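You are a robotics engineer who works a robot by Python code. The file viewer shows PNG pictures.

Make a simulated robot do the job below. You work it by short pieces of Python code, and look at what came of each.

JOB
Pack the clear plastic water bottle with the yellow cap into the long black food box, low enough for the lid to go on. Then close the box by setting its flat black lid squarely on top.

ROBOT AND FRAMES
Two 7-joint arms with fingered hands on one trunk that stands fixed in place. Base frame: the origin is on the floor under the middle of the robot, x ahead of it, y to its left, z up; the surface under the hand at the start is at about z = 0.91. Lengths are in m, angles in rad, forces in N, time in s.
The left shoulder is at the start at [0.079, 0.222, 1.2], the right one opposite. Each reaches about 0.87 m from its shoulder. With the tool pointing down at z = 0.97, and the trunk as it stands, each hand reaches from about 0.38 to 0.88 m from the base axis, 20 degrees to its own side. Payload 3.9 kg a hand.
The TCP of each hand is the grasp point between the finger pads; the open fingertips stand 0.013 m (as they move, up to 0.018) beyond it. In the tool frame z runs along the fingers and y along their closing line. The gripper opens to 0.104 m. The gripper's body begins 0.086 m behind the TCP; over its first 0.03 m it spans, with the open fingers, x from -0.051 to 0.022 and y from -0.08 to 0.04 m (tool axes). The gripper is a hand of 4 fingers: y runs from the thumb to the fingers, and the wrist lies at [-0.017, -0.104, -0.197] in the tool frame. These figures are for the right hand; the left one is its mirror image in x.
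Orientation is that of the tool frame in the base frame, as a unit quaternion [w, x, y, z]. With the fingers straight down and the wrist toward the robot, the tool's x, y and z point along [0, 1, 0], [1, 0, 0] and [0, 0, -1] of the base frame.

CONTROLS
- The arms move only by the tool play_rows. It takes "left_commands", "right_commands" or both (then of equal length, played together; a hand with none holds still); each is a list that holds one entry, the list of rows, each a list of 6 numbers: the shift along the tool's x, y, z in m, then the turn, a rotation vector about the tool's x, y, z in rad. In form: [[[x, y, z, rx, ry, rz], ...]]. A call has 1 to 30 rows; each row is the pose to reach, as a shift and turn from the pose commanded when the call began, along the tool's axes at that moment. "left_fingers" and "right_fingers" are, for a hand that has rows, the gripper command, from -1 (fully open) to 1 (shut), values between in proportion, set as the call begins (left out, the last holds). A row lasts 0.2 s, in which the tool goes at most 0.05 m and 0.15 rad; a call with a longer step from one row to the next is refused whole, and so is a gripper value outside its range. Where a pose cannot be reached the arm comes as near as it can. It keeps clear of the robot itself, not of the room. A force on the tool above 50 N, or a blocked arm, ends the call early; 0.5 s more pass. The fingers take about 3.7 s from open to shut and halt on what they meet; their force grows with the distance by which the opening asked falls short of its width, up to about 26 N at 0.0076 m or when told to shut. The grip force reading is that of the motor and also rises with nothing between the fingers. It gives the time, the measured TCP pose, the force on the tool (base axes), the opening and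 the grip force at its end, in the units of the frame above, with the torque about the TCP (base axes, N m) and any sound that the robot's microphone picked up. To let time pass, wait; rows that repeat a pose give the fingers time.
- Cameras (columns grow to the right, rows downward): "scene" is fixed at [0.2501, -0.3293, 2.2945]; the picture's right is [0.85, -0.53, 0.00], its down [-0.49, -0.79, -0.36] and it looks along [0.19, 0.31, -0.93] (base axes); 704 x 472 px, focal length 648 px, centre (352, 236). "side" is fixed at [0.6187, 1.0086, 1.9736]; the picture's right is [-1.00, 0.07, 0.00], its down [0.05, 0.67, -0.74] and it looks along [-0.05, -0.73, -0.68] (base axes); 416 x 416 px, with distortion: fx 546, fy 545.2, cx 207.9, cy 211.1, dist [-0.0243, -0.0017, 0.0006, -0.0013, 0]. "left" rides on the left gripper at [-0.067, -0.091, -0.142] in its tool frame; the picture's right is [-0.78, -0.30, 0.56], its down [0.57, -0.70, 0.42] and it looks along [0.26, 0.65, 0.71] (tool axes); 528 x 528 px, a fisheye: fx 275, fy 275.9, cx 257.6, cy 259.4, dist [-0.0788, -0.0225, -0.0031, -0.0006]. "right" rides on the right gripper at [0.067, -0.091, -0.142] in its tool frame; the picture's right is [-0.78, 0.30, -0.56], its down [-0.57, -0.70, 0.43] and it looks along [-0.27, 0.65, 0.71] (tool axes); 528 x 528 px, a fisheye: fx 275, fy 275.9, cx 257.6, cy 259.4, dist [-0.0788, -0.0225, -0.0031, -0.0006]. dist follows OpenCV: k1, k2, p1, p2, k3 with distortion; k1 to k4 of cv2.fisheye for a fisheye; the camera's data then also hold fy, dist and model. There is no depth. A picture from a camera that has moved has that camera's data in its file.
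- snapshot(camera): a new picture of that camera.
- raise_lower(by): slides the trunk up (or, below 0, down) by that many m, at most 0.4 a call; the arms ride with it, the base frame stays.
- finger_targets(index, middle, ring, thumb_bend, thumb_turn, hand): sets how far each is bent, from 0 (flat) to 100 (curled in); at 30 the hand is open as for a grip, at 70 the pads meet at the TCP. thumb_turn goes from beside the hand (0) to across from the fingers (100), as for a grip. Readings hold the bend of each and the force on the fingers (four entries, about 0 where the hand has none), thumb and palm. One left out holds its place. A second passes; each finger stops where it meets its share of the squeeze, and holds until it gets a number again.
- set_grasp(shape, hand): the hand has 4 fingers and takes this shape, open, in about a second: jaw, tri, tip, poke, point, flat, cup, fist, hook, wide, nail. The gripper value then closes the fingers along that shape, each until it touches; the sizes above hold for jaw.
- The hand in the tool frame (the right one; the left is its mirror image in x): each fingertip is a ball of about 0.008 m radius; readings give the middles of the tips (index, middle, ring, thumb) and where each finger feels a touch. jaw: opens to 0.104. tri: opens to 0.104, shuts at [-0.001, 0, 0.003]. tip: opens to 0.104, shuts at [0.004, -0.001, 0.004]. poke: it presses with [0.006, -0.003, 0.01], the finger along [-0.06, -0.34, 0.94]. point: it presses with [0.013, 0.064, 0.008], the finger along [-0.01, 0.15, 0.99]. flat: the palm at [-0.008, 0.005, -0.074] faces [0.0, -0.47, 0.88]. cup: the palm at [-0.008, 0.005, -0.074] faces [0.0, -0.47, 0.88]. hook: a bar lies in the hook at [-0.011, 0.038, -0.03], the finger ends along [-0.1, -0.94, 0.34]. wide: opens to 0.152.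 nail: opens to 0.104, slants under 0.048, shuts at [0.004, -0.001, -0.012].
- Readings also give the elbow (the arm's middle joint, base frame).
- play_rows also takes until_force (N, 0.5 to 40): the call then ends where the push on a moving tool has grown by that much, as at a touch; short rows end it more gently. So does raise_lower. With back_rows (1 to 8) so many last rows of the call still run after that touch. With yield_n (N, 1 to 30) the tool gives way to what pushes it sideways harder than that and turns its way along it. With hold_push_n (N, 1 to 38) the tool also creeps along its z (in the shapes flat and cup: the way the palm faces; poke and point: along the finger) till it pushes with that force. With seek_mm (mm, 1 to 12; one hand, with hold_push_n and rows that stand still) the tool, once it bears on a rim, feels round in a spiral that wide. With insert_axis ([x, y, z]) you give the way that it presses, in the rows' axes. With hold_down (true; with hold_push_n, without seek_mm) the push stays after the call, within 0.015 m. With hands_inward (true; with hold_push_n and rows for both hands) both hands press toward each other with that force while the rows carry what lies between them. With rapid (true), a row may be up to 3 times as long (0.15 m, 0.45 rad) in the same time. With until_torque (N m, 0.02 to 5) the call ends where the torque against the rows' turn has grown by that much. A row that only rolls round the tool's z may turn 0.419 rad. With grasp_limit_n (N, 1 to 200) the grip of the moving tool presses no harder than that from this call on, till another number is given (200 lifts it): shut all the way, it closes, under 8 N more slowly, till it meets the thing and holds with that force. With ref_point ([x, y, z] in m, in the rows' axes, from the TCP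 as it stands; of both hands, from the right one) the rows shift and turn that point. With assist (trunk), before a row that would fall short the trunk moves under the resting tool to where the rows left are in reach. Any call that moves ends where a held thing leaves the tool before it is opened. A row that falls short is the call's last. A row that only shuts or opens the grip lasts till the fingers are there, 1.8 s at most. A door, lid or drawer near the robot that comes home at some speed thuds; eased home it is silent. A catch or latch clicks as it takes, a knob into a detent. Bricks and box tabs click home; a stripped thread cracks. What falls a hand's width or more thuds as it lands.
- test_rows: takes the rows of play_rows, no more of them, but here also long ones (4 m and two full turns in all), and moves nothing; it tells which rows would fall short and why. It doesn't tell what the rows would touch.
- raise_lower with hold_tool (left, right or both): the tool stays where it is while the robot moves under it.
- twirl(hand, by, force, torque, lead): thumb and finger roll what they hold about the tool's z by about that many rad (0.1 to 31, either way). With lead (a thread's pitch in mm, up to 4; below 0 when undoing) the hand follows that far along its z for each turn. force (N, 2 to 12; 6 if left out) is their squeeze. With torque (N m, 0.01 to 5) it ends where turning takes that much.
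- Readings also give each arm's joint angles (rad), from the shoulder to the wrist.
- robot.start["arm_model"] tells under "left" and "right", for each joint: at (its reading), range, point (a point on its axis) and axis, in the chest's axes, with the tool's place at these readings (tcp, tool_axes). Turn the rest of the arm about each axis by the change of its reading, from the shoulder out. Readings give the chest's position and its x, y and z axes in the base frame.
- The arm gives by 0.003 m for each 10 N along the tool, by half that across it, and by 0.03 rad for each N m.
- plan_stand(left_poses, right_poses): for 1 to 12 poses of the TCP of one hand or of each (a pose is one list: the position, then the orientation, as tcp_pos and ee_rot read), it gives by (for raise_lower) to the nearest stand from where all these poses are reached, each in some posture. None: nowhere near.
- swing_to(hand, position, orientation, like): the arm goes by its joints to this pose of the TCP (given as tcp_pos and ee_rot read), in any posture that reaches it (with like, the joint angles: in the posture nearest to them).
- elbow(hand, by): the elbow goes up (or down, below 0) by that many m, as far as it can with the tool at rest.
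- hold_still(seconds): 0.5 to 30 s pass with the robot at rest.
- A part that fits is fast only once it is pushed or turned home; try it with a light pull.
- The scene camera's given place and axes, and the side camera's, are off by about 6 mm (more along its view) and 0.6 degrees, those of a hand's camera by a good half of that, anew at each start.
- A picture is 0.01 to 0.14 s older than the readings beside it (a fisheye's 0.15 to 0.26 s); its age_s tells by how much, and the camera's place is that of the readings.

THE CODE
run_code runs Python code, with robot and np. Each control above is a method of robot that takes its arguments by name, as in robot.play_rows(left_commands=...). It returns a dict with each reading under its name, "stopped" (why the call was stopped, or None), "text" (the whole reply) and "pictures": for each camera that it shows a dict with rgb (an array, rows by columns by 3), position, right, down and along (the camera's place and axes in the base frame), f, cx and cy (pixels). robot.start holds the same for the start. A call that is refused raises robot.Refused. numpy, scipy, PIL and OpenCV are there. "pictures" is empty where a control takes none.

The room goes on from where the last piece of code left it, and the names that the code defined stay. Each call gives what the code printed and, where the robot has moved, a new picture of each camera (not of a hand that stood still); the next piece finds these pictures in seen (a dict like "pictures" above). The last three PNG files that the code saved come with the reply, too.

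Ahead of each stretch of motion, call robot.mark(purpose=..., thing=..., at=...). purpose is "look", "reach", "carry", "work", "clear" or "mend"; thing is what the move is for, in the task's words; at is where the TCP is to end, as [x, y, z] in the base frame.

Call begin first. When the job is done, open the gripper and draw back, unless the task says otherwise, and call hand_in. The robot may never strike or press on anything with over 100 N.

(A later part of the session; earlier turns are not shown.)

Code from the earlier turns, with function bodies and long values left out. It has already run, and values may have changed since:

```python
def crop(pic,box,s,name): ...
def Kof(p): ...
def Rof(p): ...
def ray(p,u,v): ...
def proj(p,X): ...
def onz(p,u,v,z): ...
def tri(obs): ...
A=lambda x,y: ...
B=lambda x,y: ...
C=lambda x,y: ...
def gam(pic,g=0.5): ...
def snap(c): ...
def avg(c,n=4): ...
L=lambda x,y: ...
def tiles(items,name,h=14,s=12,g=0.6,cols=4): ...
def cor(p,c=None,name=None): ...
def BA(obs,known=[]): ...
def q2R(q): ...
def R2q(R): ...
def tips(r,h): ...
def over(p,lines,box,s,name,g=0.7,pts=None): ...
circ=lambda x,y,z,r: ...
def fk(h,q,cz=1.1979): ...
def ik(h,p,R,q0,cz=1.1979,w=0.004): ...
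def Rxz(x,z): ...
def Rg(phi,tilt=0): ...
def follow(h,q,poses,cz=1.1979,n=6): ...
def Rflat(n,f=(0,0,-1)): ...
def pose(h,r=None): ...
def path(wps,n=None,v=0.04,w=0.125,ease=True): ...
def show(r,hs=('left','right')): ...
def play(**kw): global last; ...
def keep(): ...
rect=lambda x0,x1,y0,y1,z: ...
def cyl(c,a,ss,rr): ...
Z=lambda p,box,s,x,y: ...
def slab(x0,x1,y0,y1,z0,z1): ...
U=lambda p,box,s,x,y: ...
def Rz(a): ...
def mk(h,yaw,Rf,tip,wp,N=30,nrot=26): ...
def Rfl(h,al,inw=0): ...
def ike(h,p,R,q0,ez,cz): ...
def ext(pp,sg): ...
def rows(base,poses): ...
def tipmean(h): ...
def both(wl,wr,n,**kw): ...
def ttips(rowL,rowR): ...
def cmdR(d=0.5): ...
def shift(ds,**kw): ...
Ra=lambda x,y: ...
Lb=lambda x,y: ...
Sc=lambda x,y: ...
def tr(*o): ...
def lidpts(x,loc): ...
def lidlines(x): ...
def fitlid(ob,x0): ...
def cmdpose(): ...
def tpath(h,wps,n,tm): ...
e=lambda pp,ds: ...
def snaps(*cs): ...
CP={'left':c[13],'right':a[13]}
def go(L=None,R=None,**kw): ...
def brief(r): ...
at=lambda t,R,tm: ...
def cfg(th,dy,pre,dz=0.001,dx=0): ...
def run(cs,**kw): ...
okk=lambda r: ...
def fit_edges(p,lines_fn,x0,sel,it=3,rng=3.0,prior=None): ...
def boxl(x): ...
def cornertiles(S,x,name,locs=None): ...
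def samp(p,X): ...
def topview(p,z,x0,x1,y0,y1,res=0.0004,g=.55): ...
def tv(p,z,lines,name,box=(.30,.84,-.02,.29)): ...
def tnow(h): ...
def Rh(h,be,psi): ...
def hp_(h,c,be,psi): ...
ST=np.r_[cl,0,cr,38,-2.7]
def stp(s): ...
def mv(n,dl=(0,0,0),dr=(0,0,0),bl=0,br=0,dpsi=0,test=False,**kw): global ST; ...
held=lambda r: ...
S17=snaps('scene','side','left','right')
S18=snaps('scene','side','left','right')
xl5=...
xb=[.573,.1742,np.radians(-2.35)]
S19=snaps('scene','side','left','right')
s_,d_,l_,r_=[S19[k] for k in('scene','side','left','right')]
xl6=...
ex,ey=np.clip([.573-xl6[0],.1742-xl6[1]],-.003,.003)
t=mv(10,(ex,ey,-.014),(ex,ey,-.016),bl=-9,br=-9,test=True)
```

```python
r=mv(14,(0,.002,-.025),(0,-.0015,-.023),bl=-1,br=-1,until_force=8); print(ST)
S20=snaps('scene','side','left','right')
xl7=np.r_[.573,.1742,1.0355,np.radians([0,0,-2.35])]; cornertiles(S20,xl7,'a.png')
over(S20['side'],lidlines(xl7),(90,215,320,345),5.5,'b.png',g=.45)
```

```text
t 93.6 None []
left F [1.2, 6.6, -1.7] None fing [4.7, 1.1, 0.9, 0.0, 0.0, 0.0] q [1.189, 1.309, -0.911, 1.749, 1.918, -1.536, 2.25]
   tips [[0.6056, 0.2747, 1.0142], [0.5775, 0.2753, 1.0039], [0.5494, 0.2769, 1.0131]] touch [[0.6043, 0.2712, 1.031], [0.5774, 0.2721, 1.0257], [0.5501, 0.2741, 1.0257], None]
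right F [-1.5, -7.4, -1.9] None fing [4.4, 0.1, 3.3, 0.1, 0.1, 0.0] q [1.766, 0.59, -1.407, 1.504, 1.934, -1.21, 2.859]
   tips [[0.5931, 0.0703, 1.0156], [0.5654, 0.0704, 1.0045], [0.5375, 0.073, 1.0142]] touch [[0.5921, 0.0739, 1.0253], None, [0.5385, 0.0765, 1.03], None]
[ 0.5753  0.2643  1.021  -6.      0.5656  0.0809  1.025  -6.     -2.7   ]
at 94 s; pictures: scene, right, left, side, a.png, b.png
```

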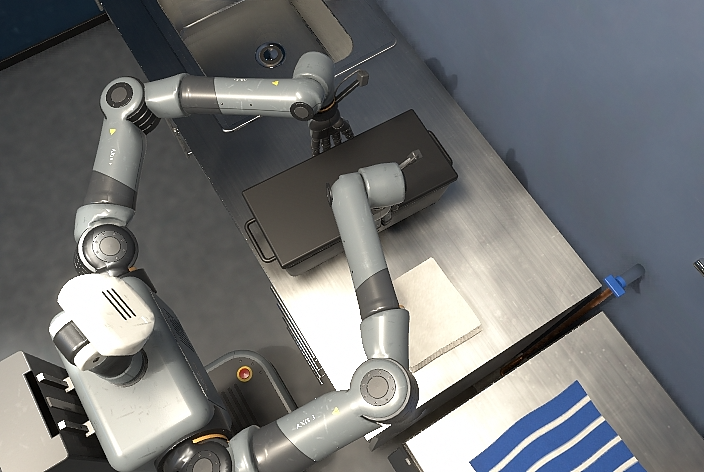

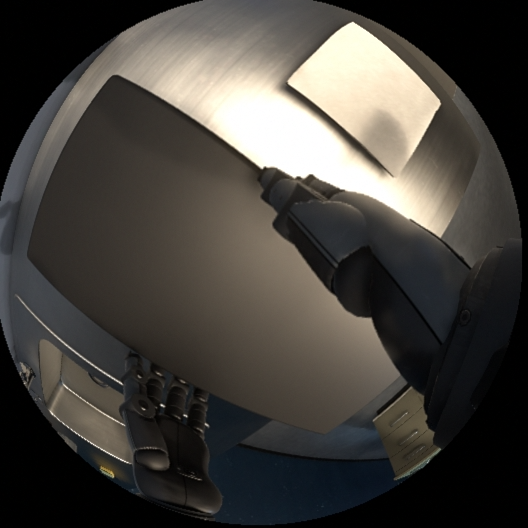

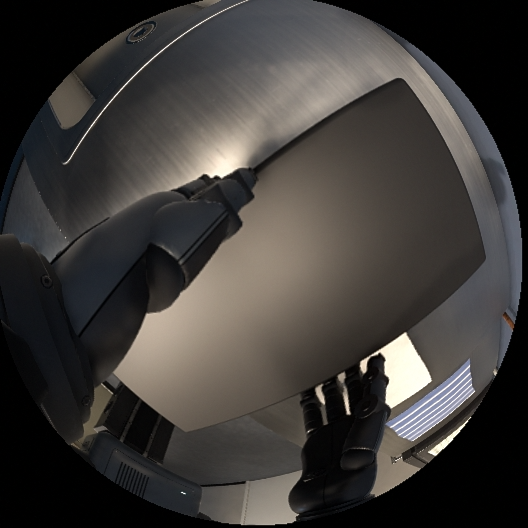

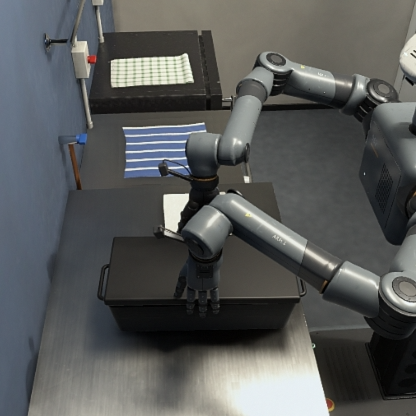

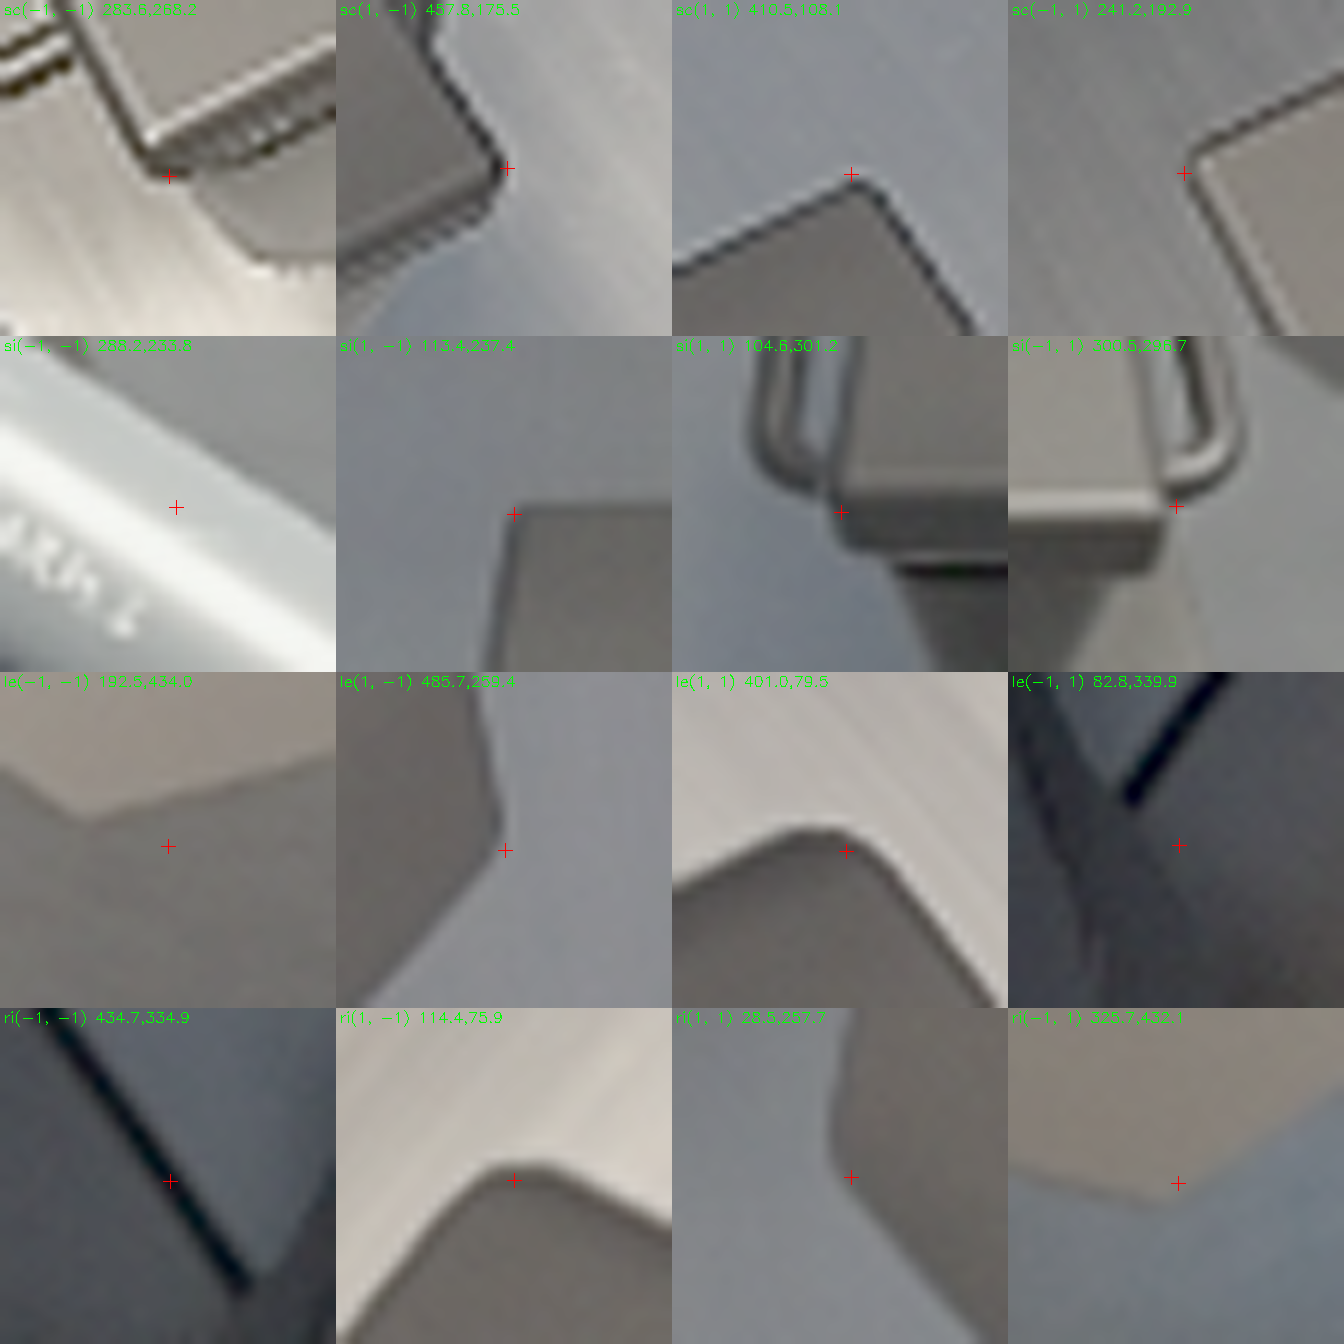

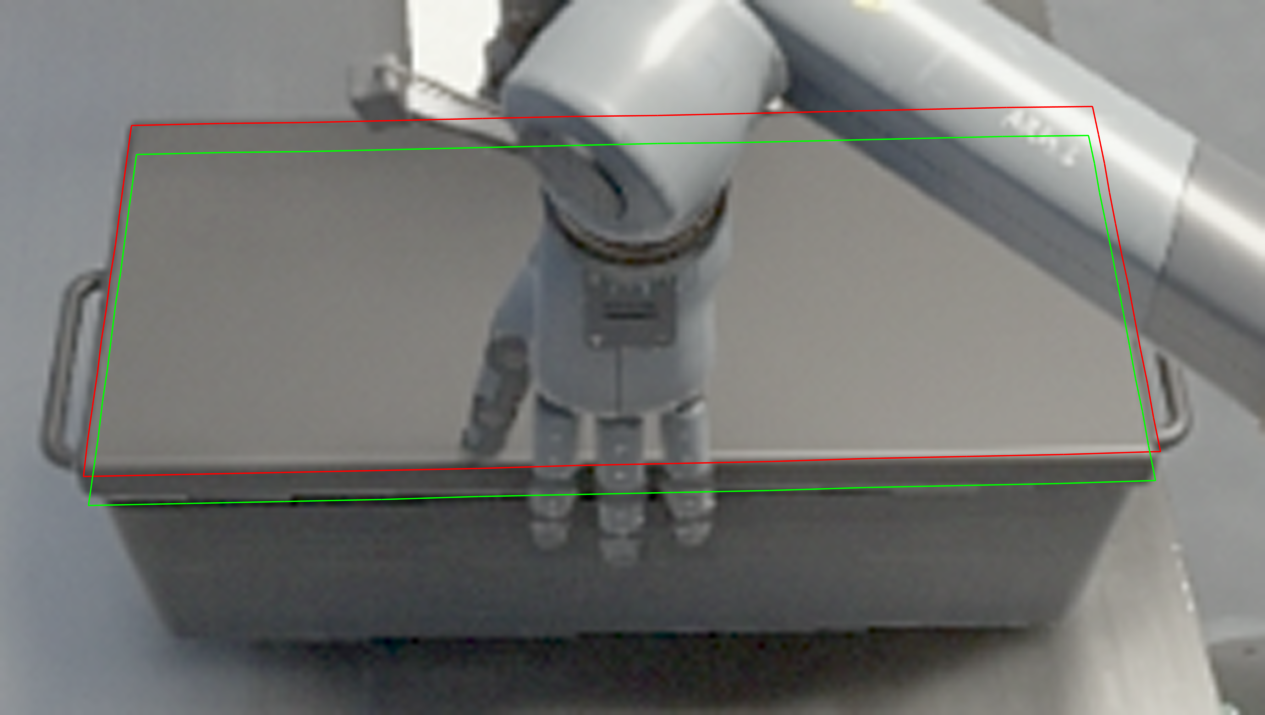

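```python
r=mv(4,(0,0,-.006),(0,0,-.007),until_force=9)
robot.mark(purpose='mend',thing='long black food box',at=hp_('right',[.5705,.036,1.016],12,0)[0].tolist())
r=mv(8,(0,.0035,-.002),(0,-.004,-.002),bl=18,br=18); print(ST)
S21=snaps('scene','side','left','right'); cornertiles(S21,xl7,'a.png')
over(S21['left'],lidlines(xl7)+boxl(xb),(180,40,460,220),4.5,'b.png',g=.45)
over(S21['right'],lidlines(xl7)+boxl(xb),(60,40,340,220),4.5,'c.png',g=.45)
```

```text
t 94.9 None []
left F [1.1, 9.0, 3.6] None fing [6.0, 0.0, 2.6, 0.0, 0.0, 0.0] q [1.189, 1.306, -0.92, 1.749, 1.901, -1.538, 2.251]
   tips [[0.6034, 0.2743, 1.0125], [0.5765, 0.2779, 0.9999], [0.5486, 0.2782, 1.0094]] touch [[0.6038, 0.2707, 1.0266], None, [0.5498, 0.274, 1.0263], None]
right F [-0.5, -10.8, 3.1] None fing [10.5, 0.0, 0.1, 0.1, 0.1, 0.1] q [1.765, 0.588, -1.415, 1.508, 1.922, -1.208, 2.866]
   tips [[0.5948, 0.0683, 1.0117], [0.5675, 0.0683, 0.9997], [0.5403, 0.0735, 1.0104]] touch [[0.5937, 0.0755, 1.0313], None, None, None]
t 97.0 None []
left F [2.0, 2.6, 0.5] None fing [1.6, 0.7, 0.0, 0.0, 0.0, 0.1] q [1.038, 1.368, -0.792, 1.625, 2.176, -1.457, 2.028]
   tips [[0.6032, 0.2712, 1.0064], [0.5762, 0.2712, 0.994], [0.5493, 0.2741, 1.0038]] touch [[0.6047, 0.2651, 1.0064], [0.5763, 0.2642, 0.9954], None, None]
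right F [-0.4, -3.3, 0.5] None fing [2.7, 0.0, 0.1, 0.0, 0.1, 0.1] q [1.583, 0.815, -1.314, 1.726, 1.936, -0.941, 2.784]
   tips [[0.593, 0.0756, 1.0053], [0.5655, 0.0752, 0.993], [0.538, 0.0747, 1.0028]] touch [[0.5934, 0.0798, 1.0066], None, None, None]
[ 0.5753  0.2678  1.013  12.      0.5656  0.0769  1.016  12.     -2.7   ]
at 97 s; pictures: scene, right, left, side, a.png, b.png, c.png
```

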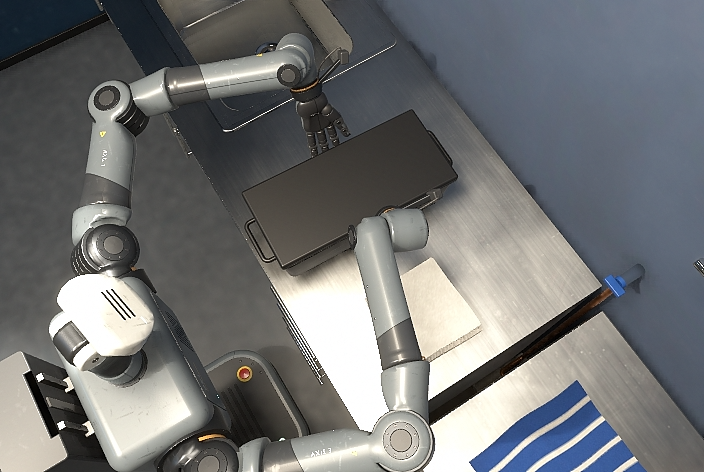

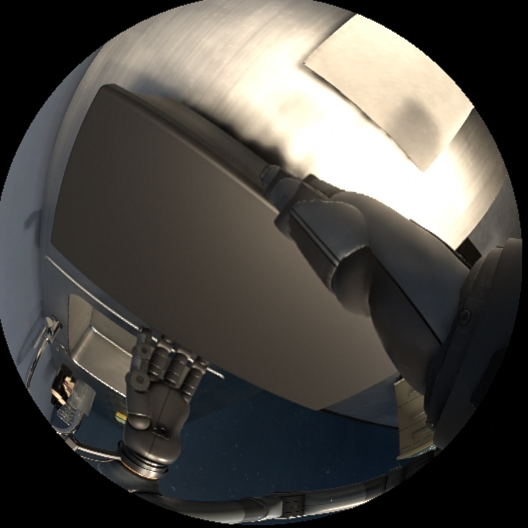

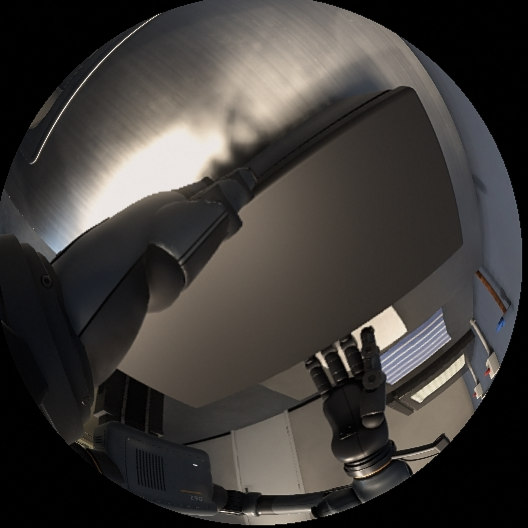

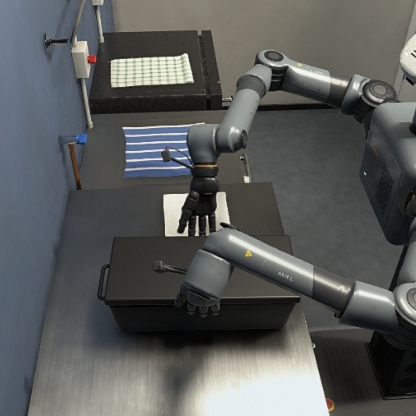

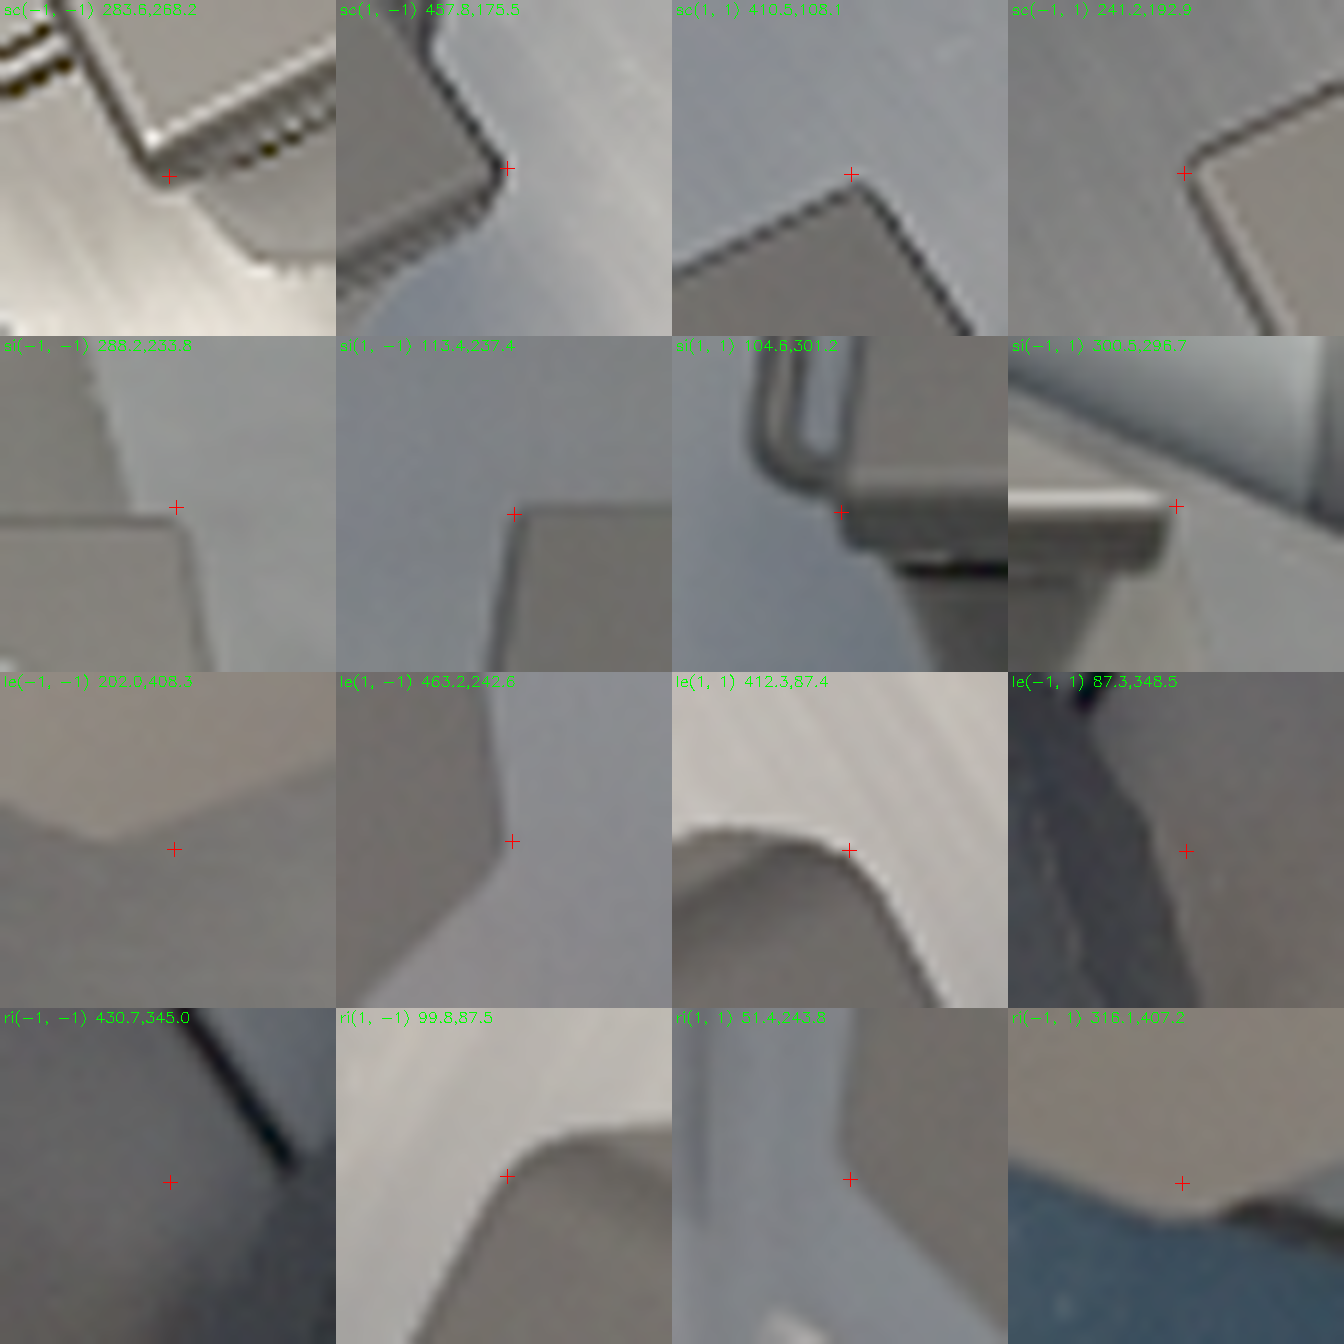

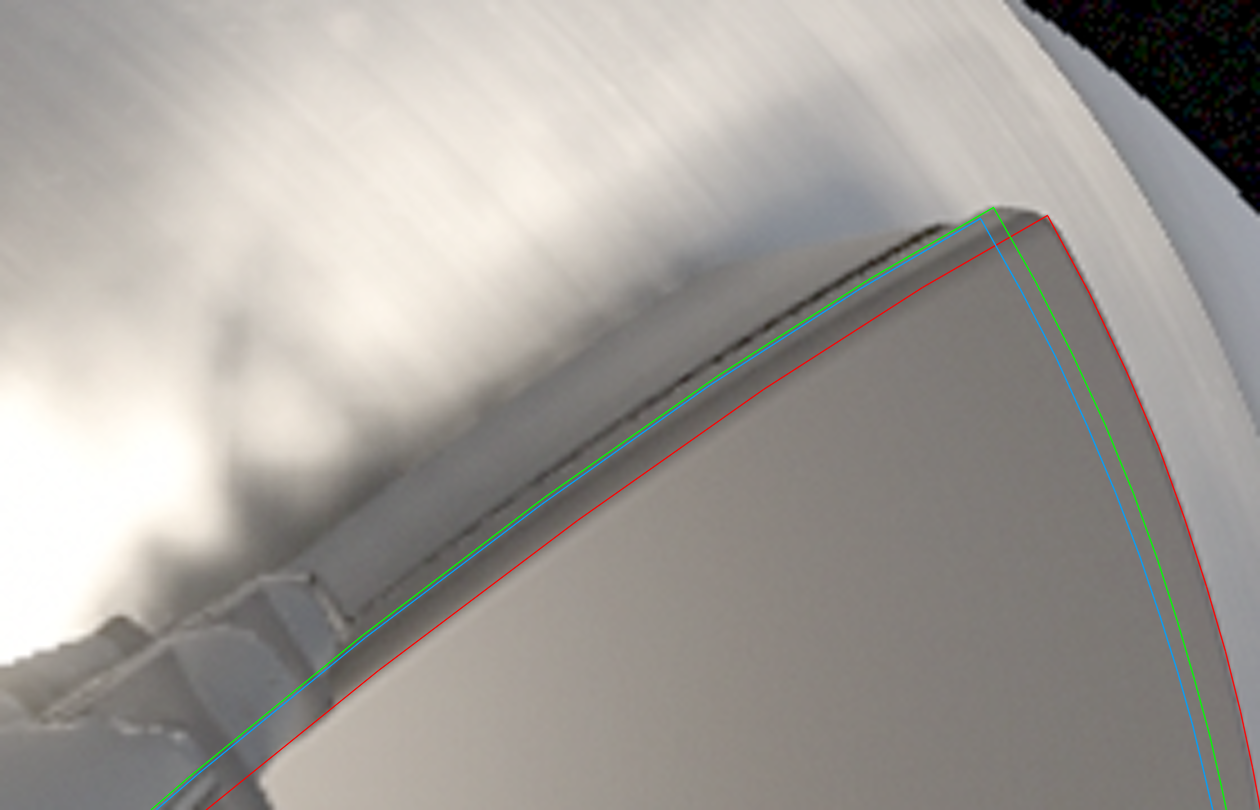

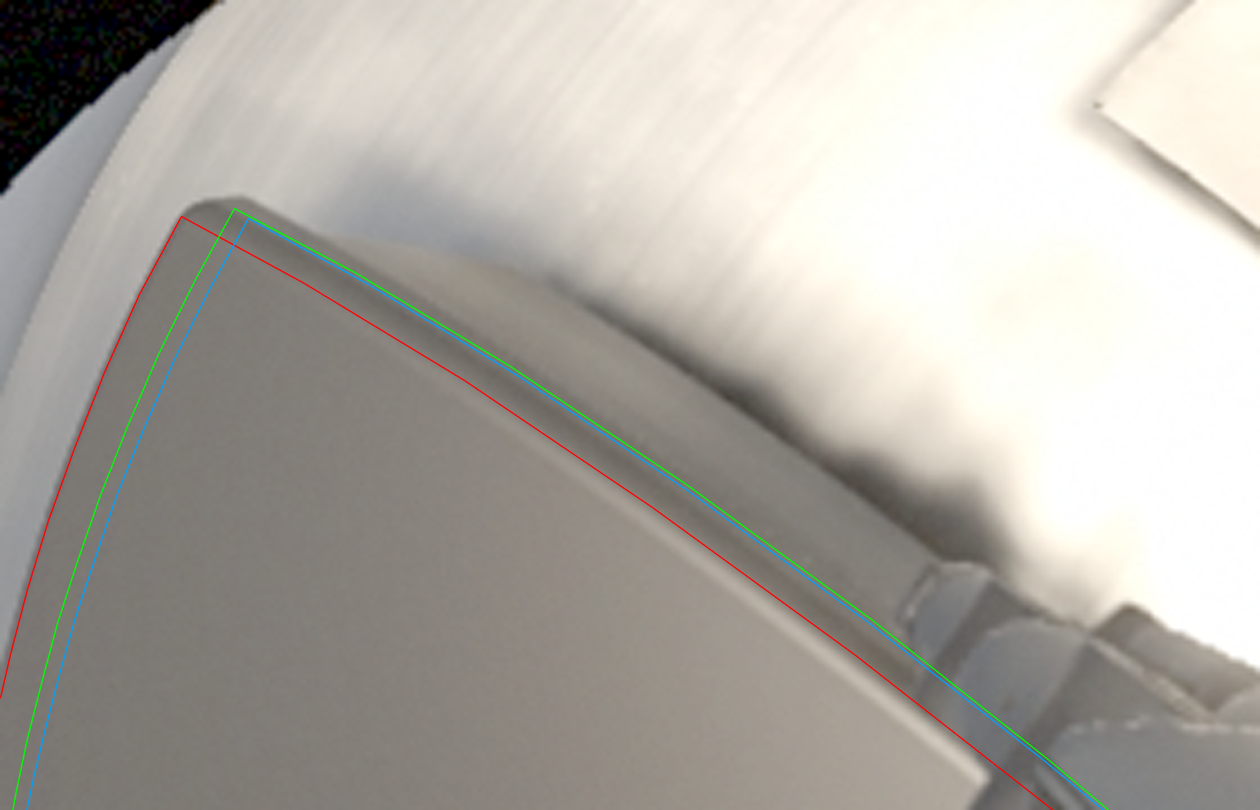

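```python
s_,d_,l_,r_=[S21[k] for k in('scene','side','left','right')]
xl8=fitlid([((-1,-1,1),[(s_,282,266.5),(d_,289,234.4),(l_,197.3,408)]),
 ((1,-1,1),[(s_,457.8,175.5),(d_,113.3,236.6),(l_,462.6,245)]),
 ((1,1,1),[(s_,410.7,108.3),(d_,104,299.3),(r_,50.5,242.5),(l_,413,88)]),
 ((-1,1,1),[(s_,241,191.9),(d_,300.2,296.4),(r_,315,411)])],xl7)
r=mv(14,(-.0055,-.044,0),(.0035,-.040,0),dpsi=2.5,until_force=15); print(ST)
```

```text
[0.5722 0.1756 1.0372] [ 0.2384  0.2684 -3.0476] 1.941544699281593
t 100.3 None []
left F [0.8, 9.1, -0.4] None fing [5.7, 2.4, 0.3, 0.1, 0.1, 0.1] q [1.068, 1.361, -0.831, 1.742, 2.142, -1.356, 2.173]
   tips [[0.5973, 0.232, 1.0048], [0.5696, 0.2305, 0.9943], [0.5423, 0.2328, 1.0031]] touch [[0.5967, 0.2263, 1.0054], [0.5703, 0.2258, 0.9943], [0.542, 0.2259, 1.0036], None]
right F [-1.5, -6.9, -0.8] None fing [2.9, 0.9, 3.7, 0.0, 0.1, 0.0] q [1.548, 0.904, -1.29, 1.742, 2.012, -0.997, 2.642]
   tips [[0.5954, 0.0339, 1.0048], [0.5688, 0.0352, 0.9946], [0.5409, 0.0351, 1.0048]] touch [[0.5952, 0.0351, 1.0253], [0.5691, 0.0426, 0.9947], [0.5424, 0.0417, 1.0056], None]
[ 0.5698  0.2238  1.013  12.      0.5691  0.0369  1.016  12.     -0.2   ]
at 100 s; pictures: scene, right, left, side
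```

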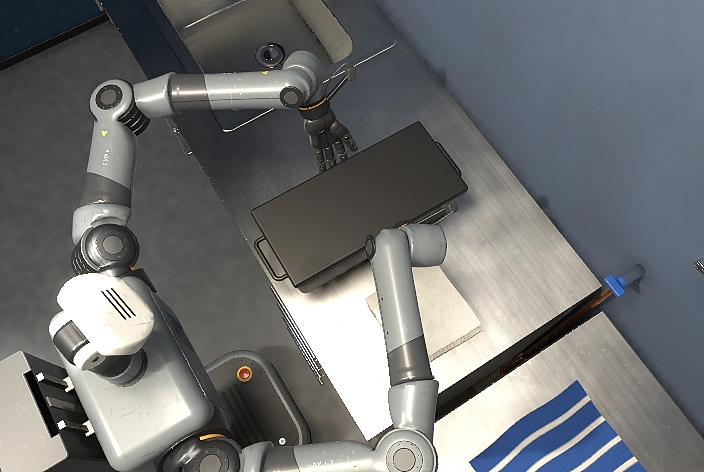

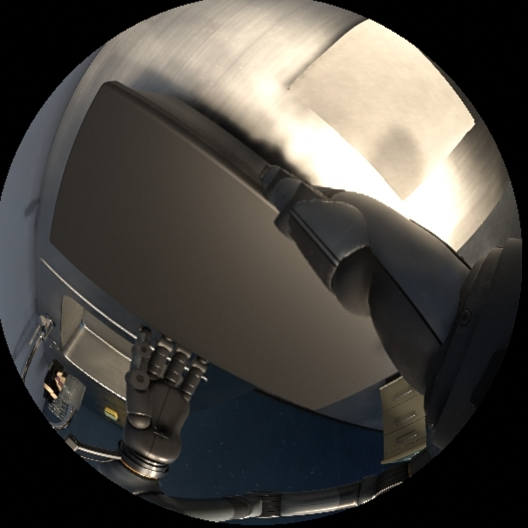

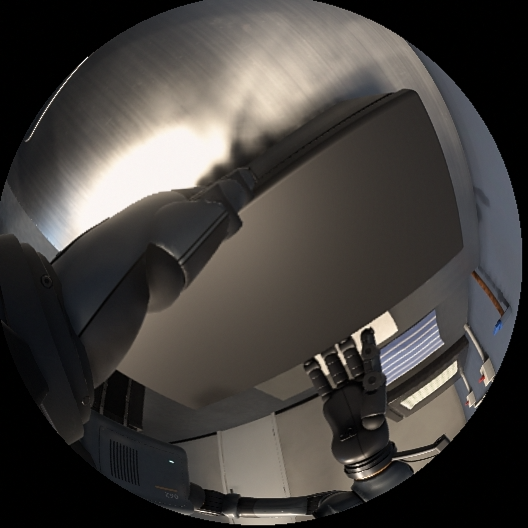

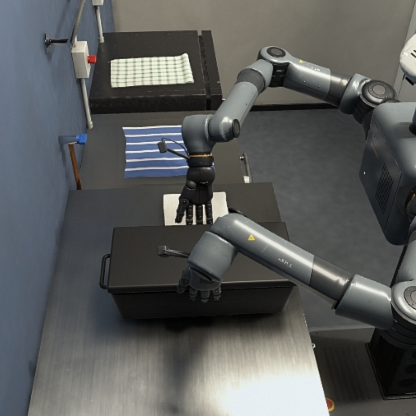

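```python
S22=keep()
wl=[CP['left'],hp_('left',ST[0:3]+[0,.025,0],12,0),hp_('left',ST[0:3]+[-.01,.06,.015],14,0),hp_('left',ST[0:3]+[-.07,.13,.10],18,0)]
wr=[CP['right'],hp_('right',ST[4:7]+[0,-.025,0],12,0),hp_('right',ST[4:7]+[-.01,-.06,.015],14,0),hp_('right',ST[4:7]+[-.07,-.17,.10],18,0)]
pl,pr=path(wl,n=14),path(wr,n=14)
t=robot.test_rows(left_commands=[rows(CP['left'],pl)],right_commands=[rows(CP['right'],pr)])['text']; print(t)
if t.startswith('every'):
    robot.mark(purpose='clear',thing='long black food box',at=pr[-1][0].tolist())
    r=go(pl,pr); brief(r)
S23=snaps('scene','side','left','right')
crop(gam(S23['side'],.45),(90,205,320,335),5.5,'a.png')
xl9=np.r_[.571,.134,1.0365,0,0,0]
over(S23['right'],[],(0,90,400,420),3.3,'b.png',g=.45); over(S23['left'],[],(128,90,528,420),3.3,'c.png',g=.45)
```

```text
every row is in reach
left fingertips at the last pose, as now bent (base frame): [[0.527, 0.355, 1.105], [0.5, 0.352, 1.095], [0.472, 0.356, 1.103], [0.552, 0.37, 1.148]]
right fingertips at the last pose, as now bent (base frame): [[0.526, -0.131, 1.106], [0.499, -0.129, 1.095], [0.471, -0.131, 1.104], [0.551, -0.148, 1.148]]
t 103.6 None []
left F [0.6, -0.6, 0.4] None fing [0.1, 0.0, 0.0, 0.0, 0.1, 0.0] q [0.955, 1.723, -0.641, 1.623, 2.524, -1.613, 1.922]
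   tips [[0.5291, 0.356, 1.104], [0.5012, 0.3523, 1.0931], [0.4739, 0.3558, 1.1016]] touch []
right F [0.7, -0.1, -0.4] None fing [0.0, 0.1, 0.1, 0.0, 0.0, 0.1] q [1.44, 1.538, -1.025, 2.023, 2.426, -1.182, 2.379]
   tips [[0.5268, -0.1335, 1.1053], [0.4993, -0.1297, 1.0941], [0.4715, -0.1287, 1.1061]] touch []
at 104 s; pictures: scene, right, left, side, a.png, b.png, c.png
```

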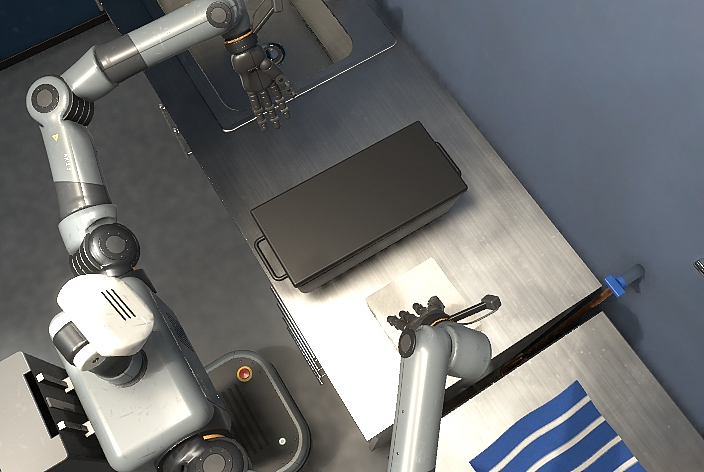

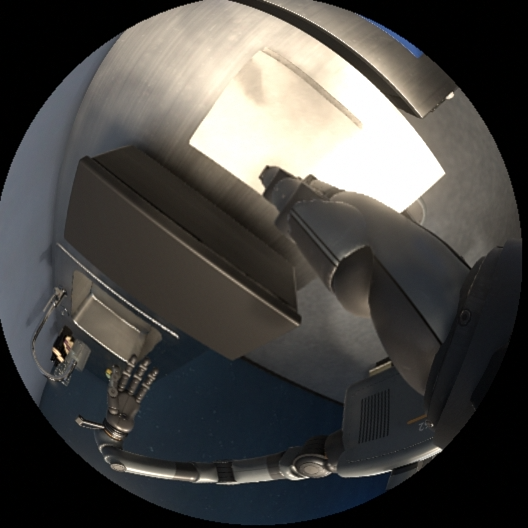

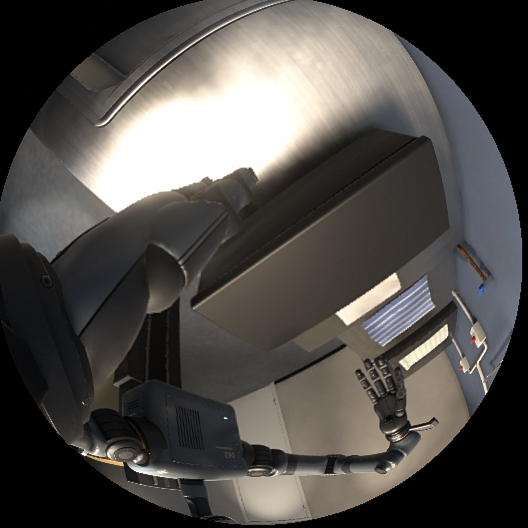

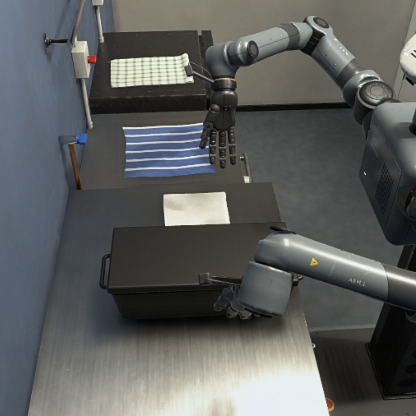

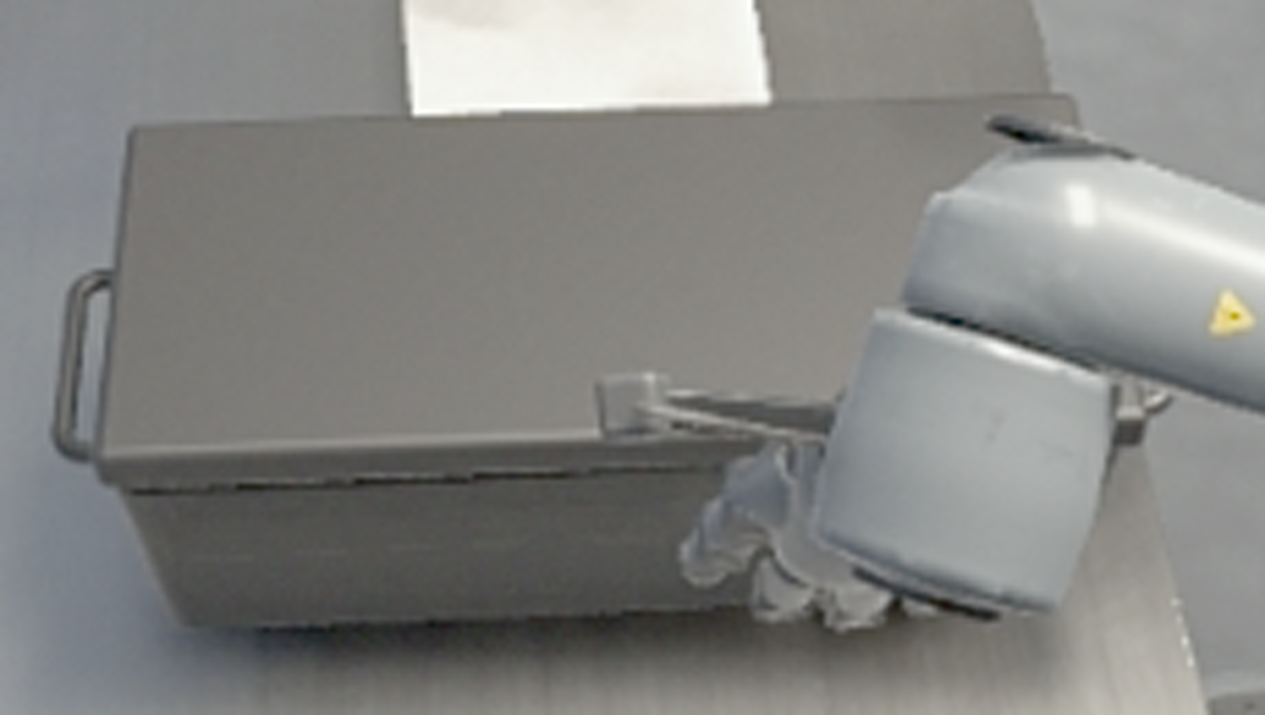

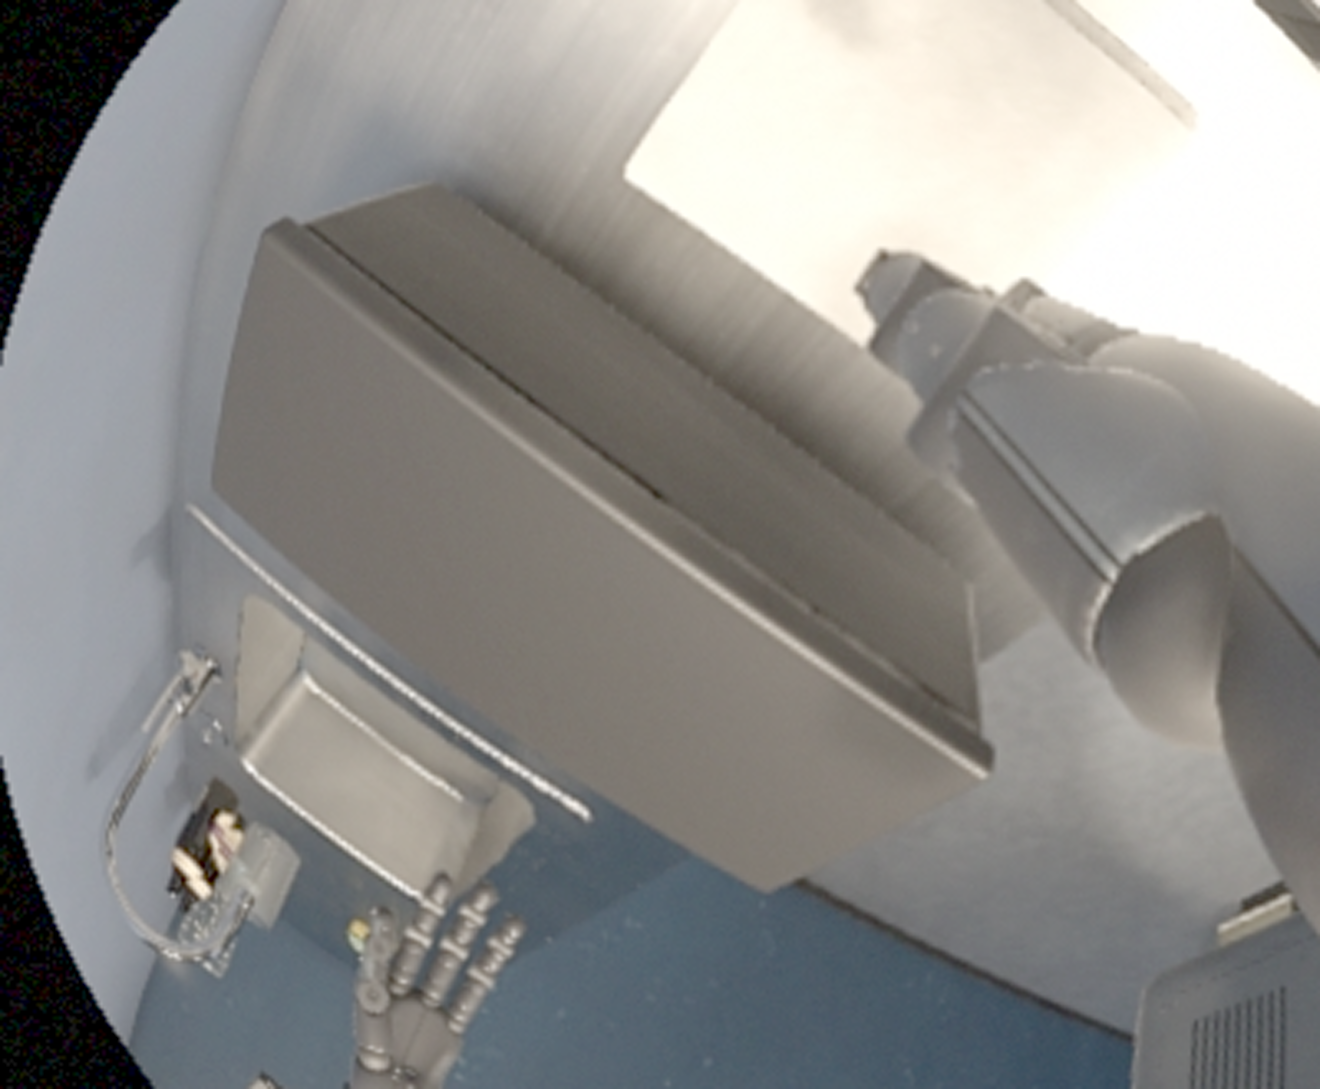

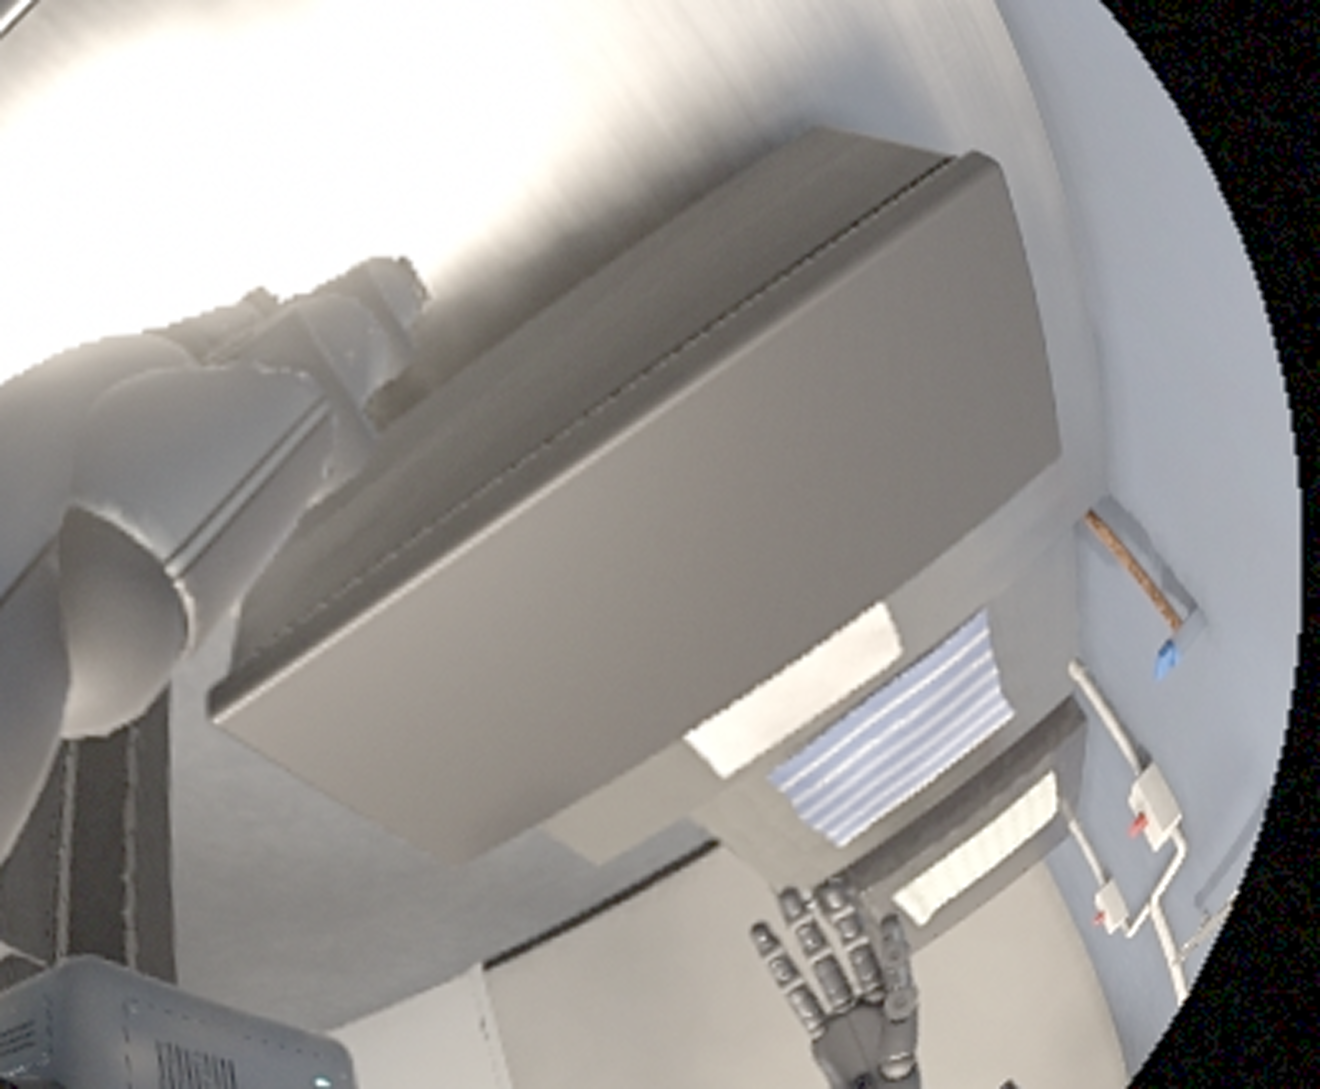

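```python
Rr=lambda x,y:U(S23['right'],(0,90),3.3,x,y); Ll=lambda x,y:U(S23['left'],(128,90),3.3,x,y); Dd=lambda x,y:U(S23['side'],(90,205),5.5,x,y)
xf=fitlid([((-1,-1,1),[Rr(992,777),Ll(460,865),Dd(1076,92)]),
 ((1,-1,1),[Rr(263,232),Ll(1061,457),Dd(131,127)]),
 ((1,1,1),[Rr(210,485),Ll(999,162),Dd(96,453)]),
 ((-1,1,1),[Rr(767,892),Ll(208,720)])],xl9)
tv(S23['scene'],1.044,[lidlines(xf)[0]]+boxl([.5715,.132,0]),'a.png')
```

```text
[0.5704 0.1373 1.0367] [-0.193  -0.2136 -1.0891] 1.978600341615504
at 104 s; pictures: a.png
```

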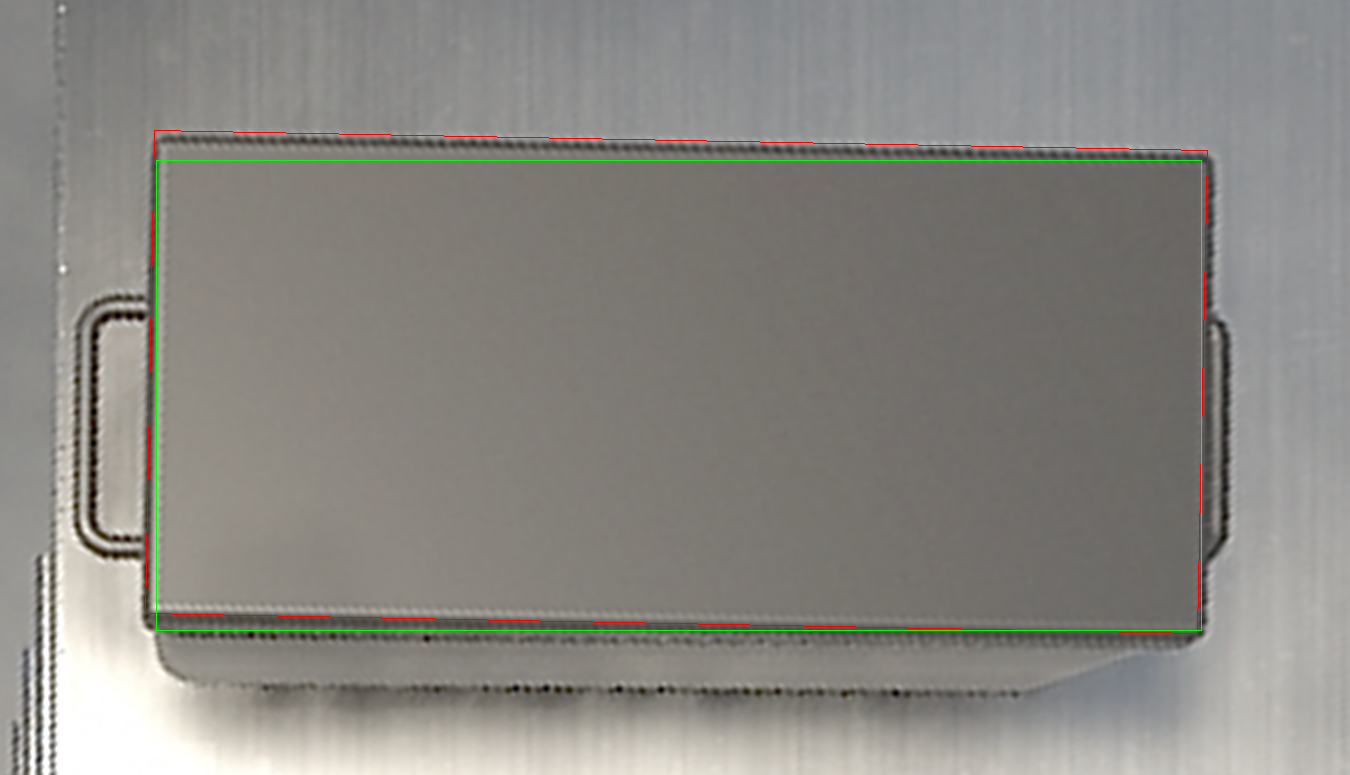

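Request:
hand_in()

```text
Handed in.
```

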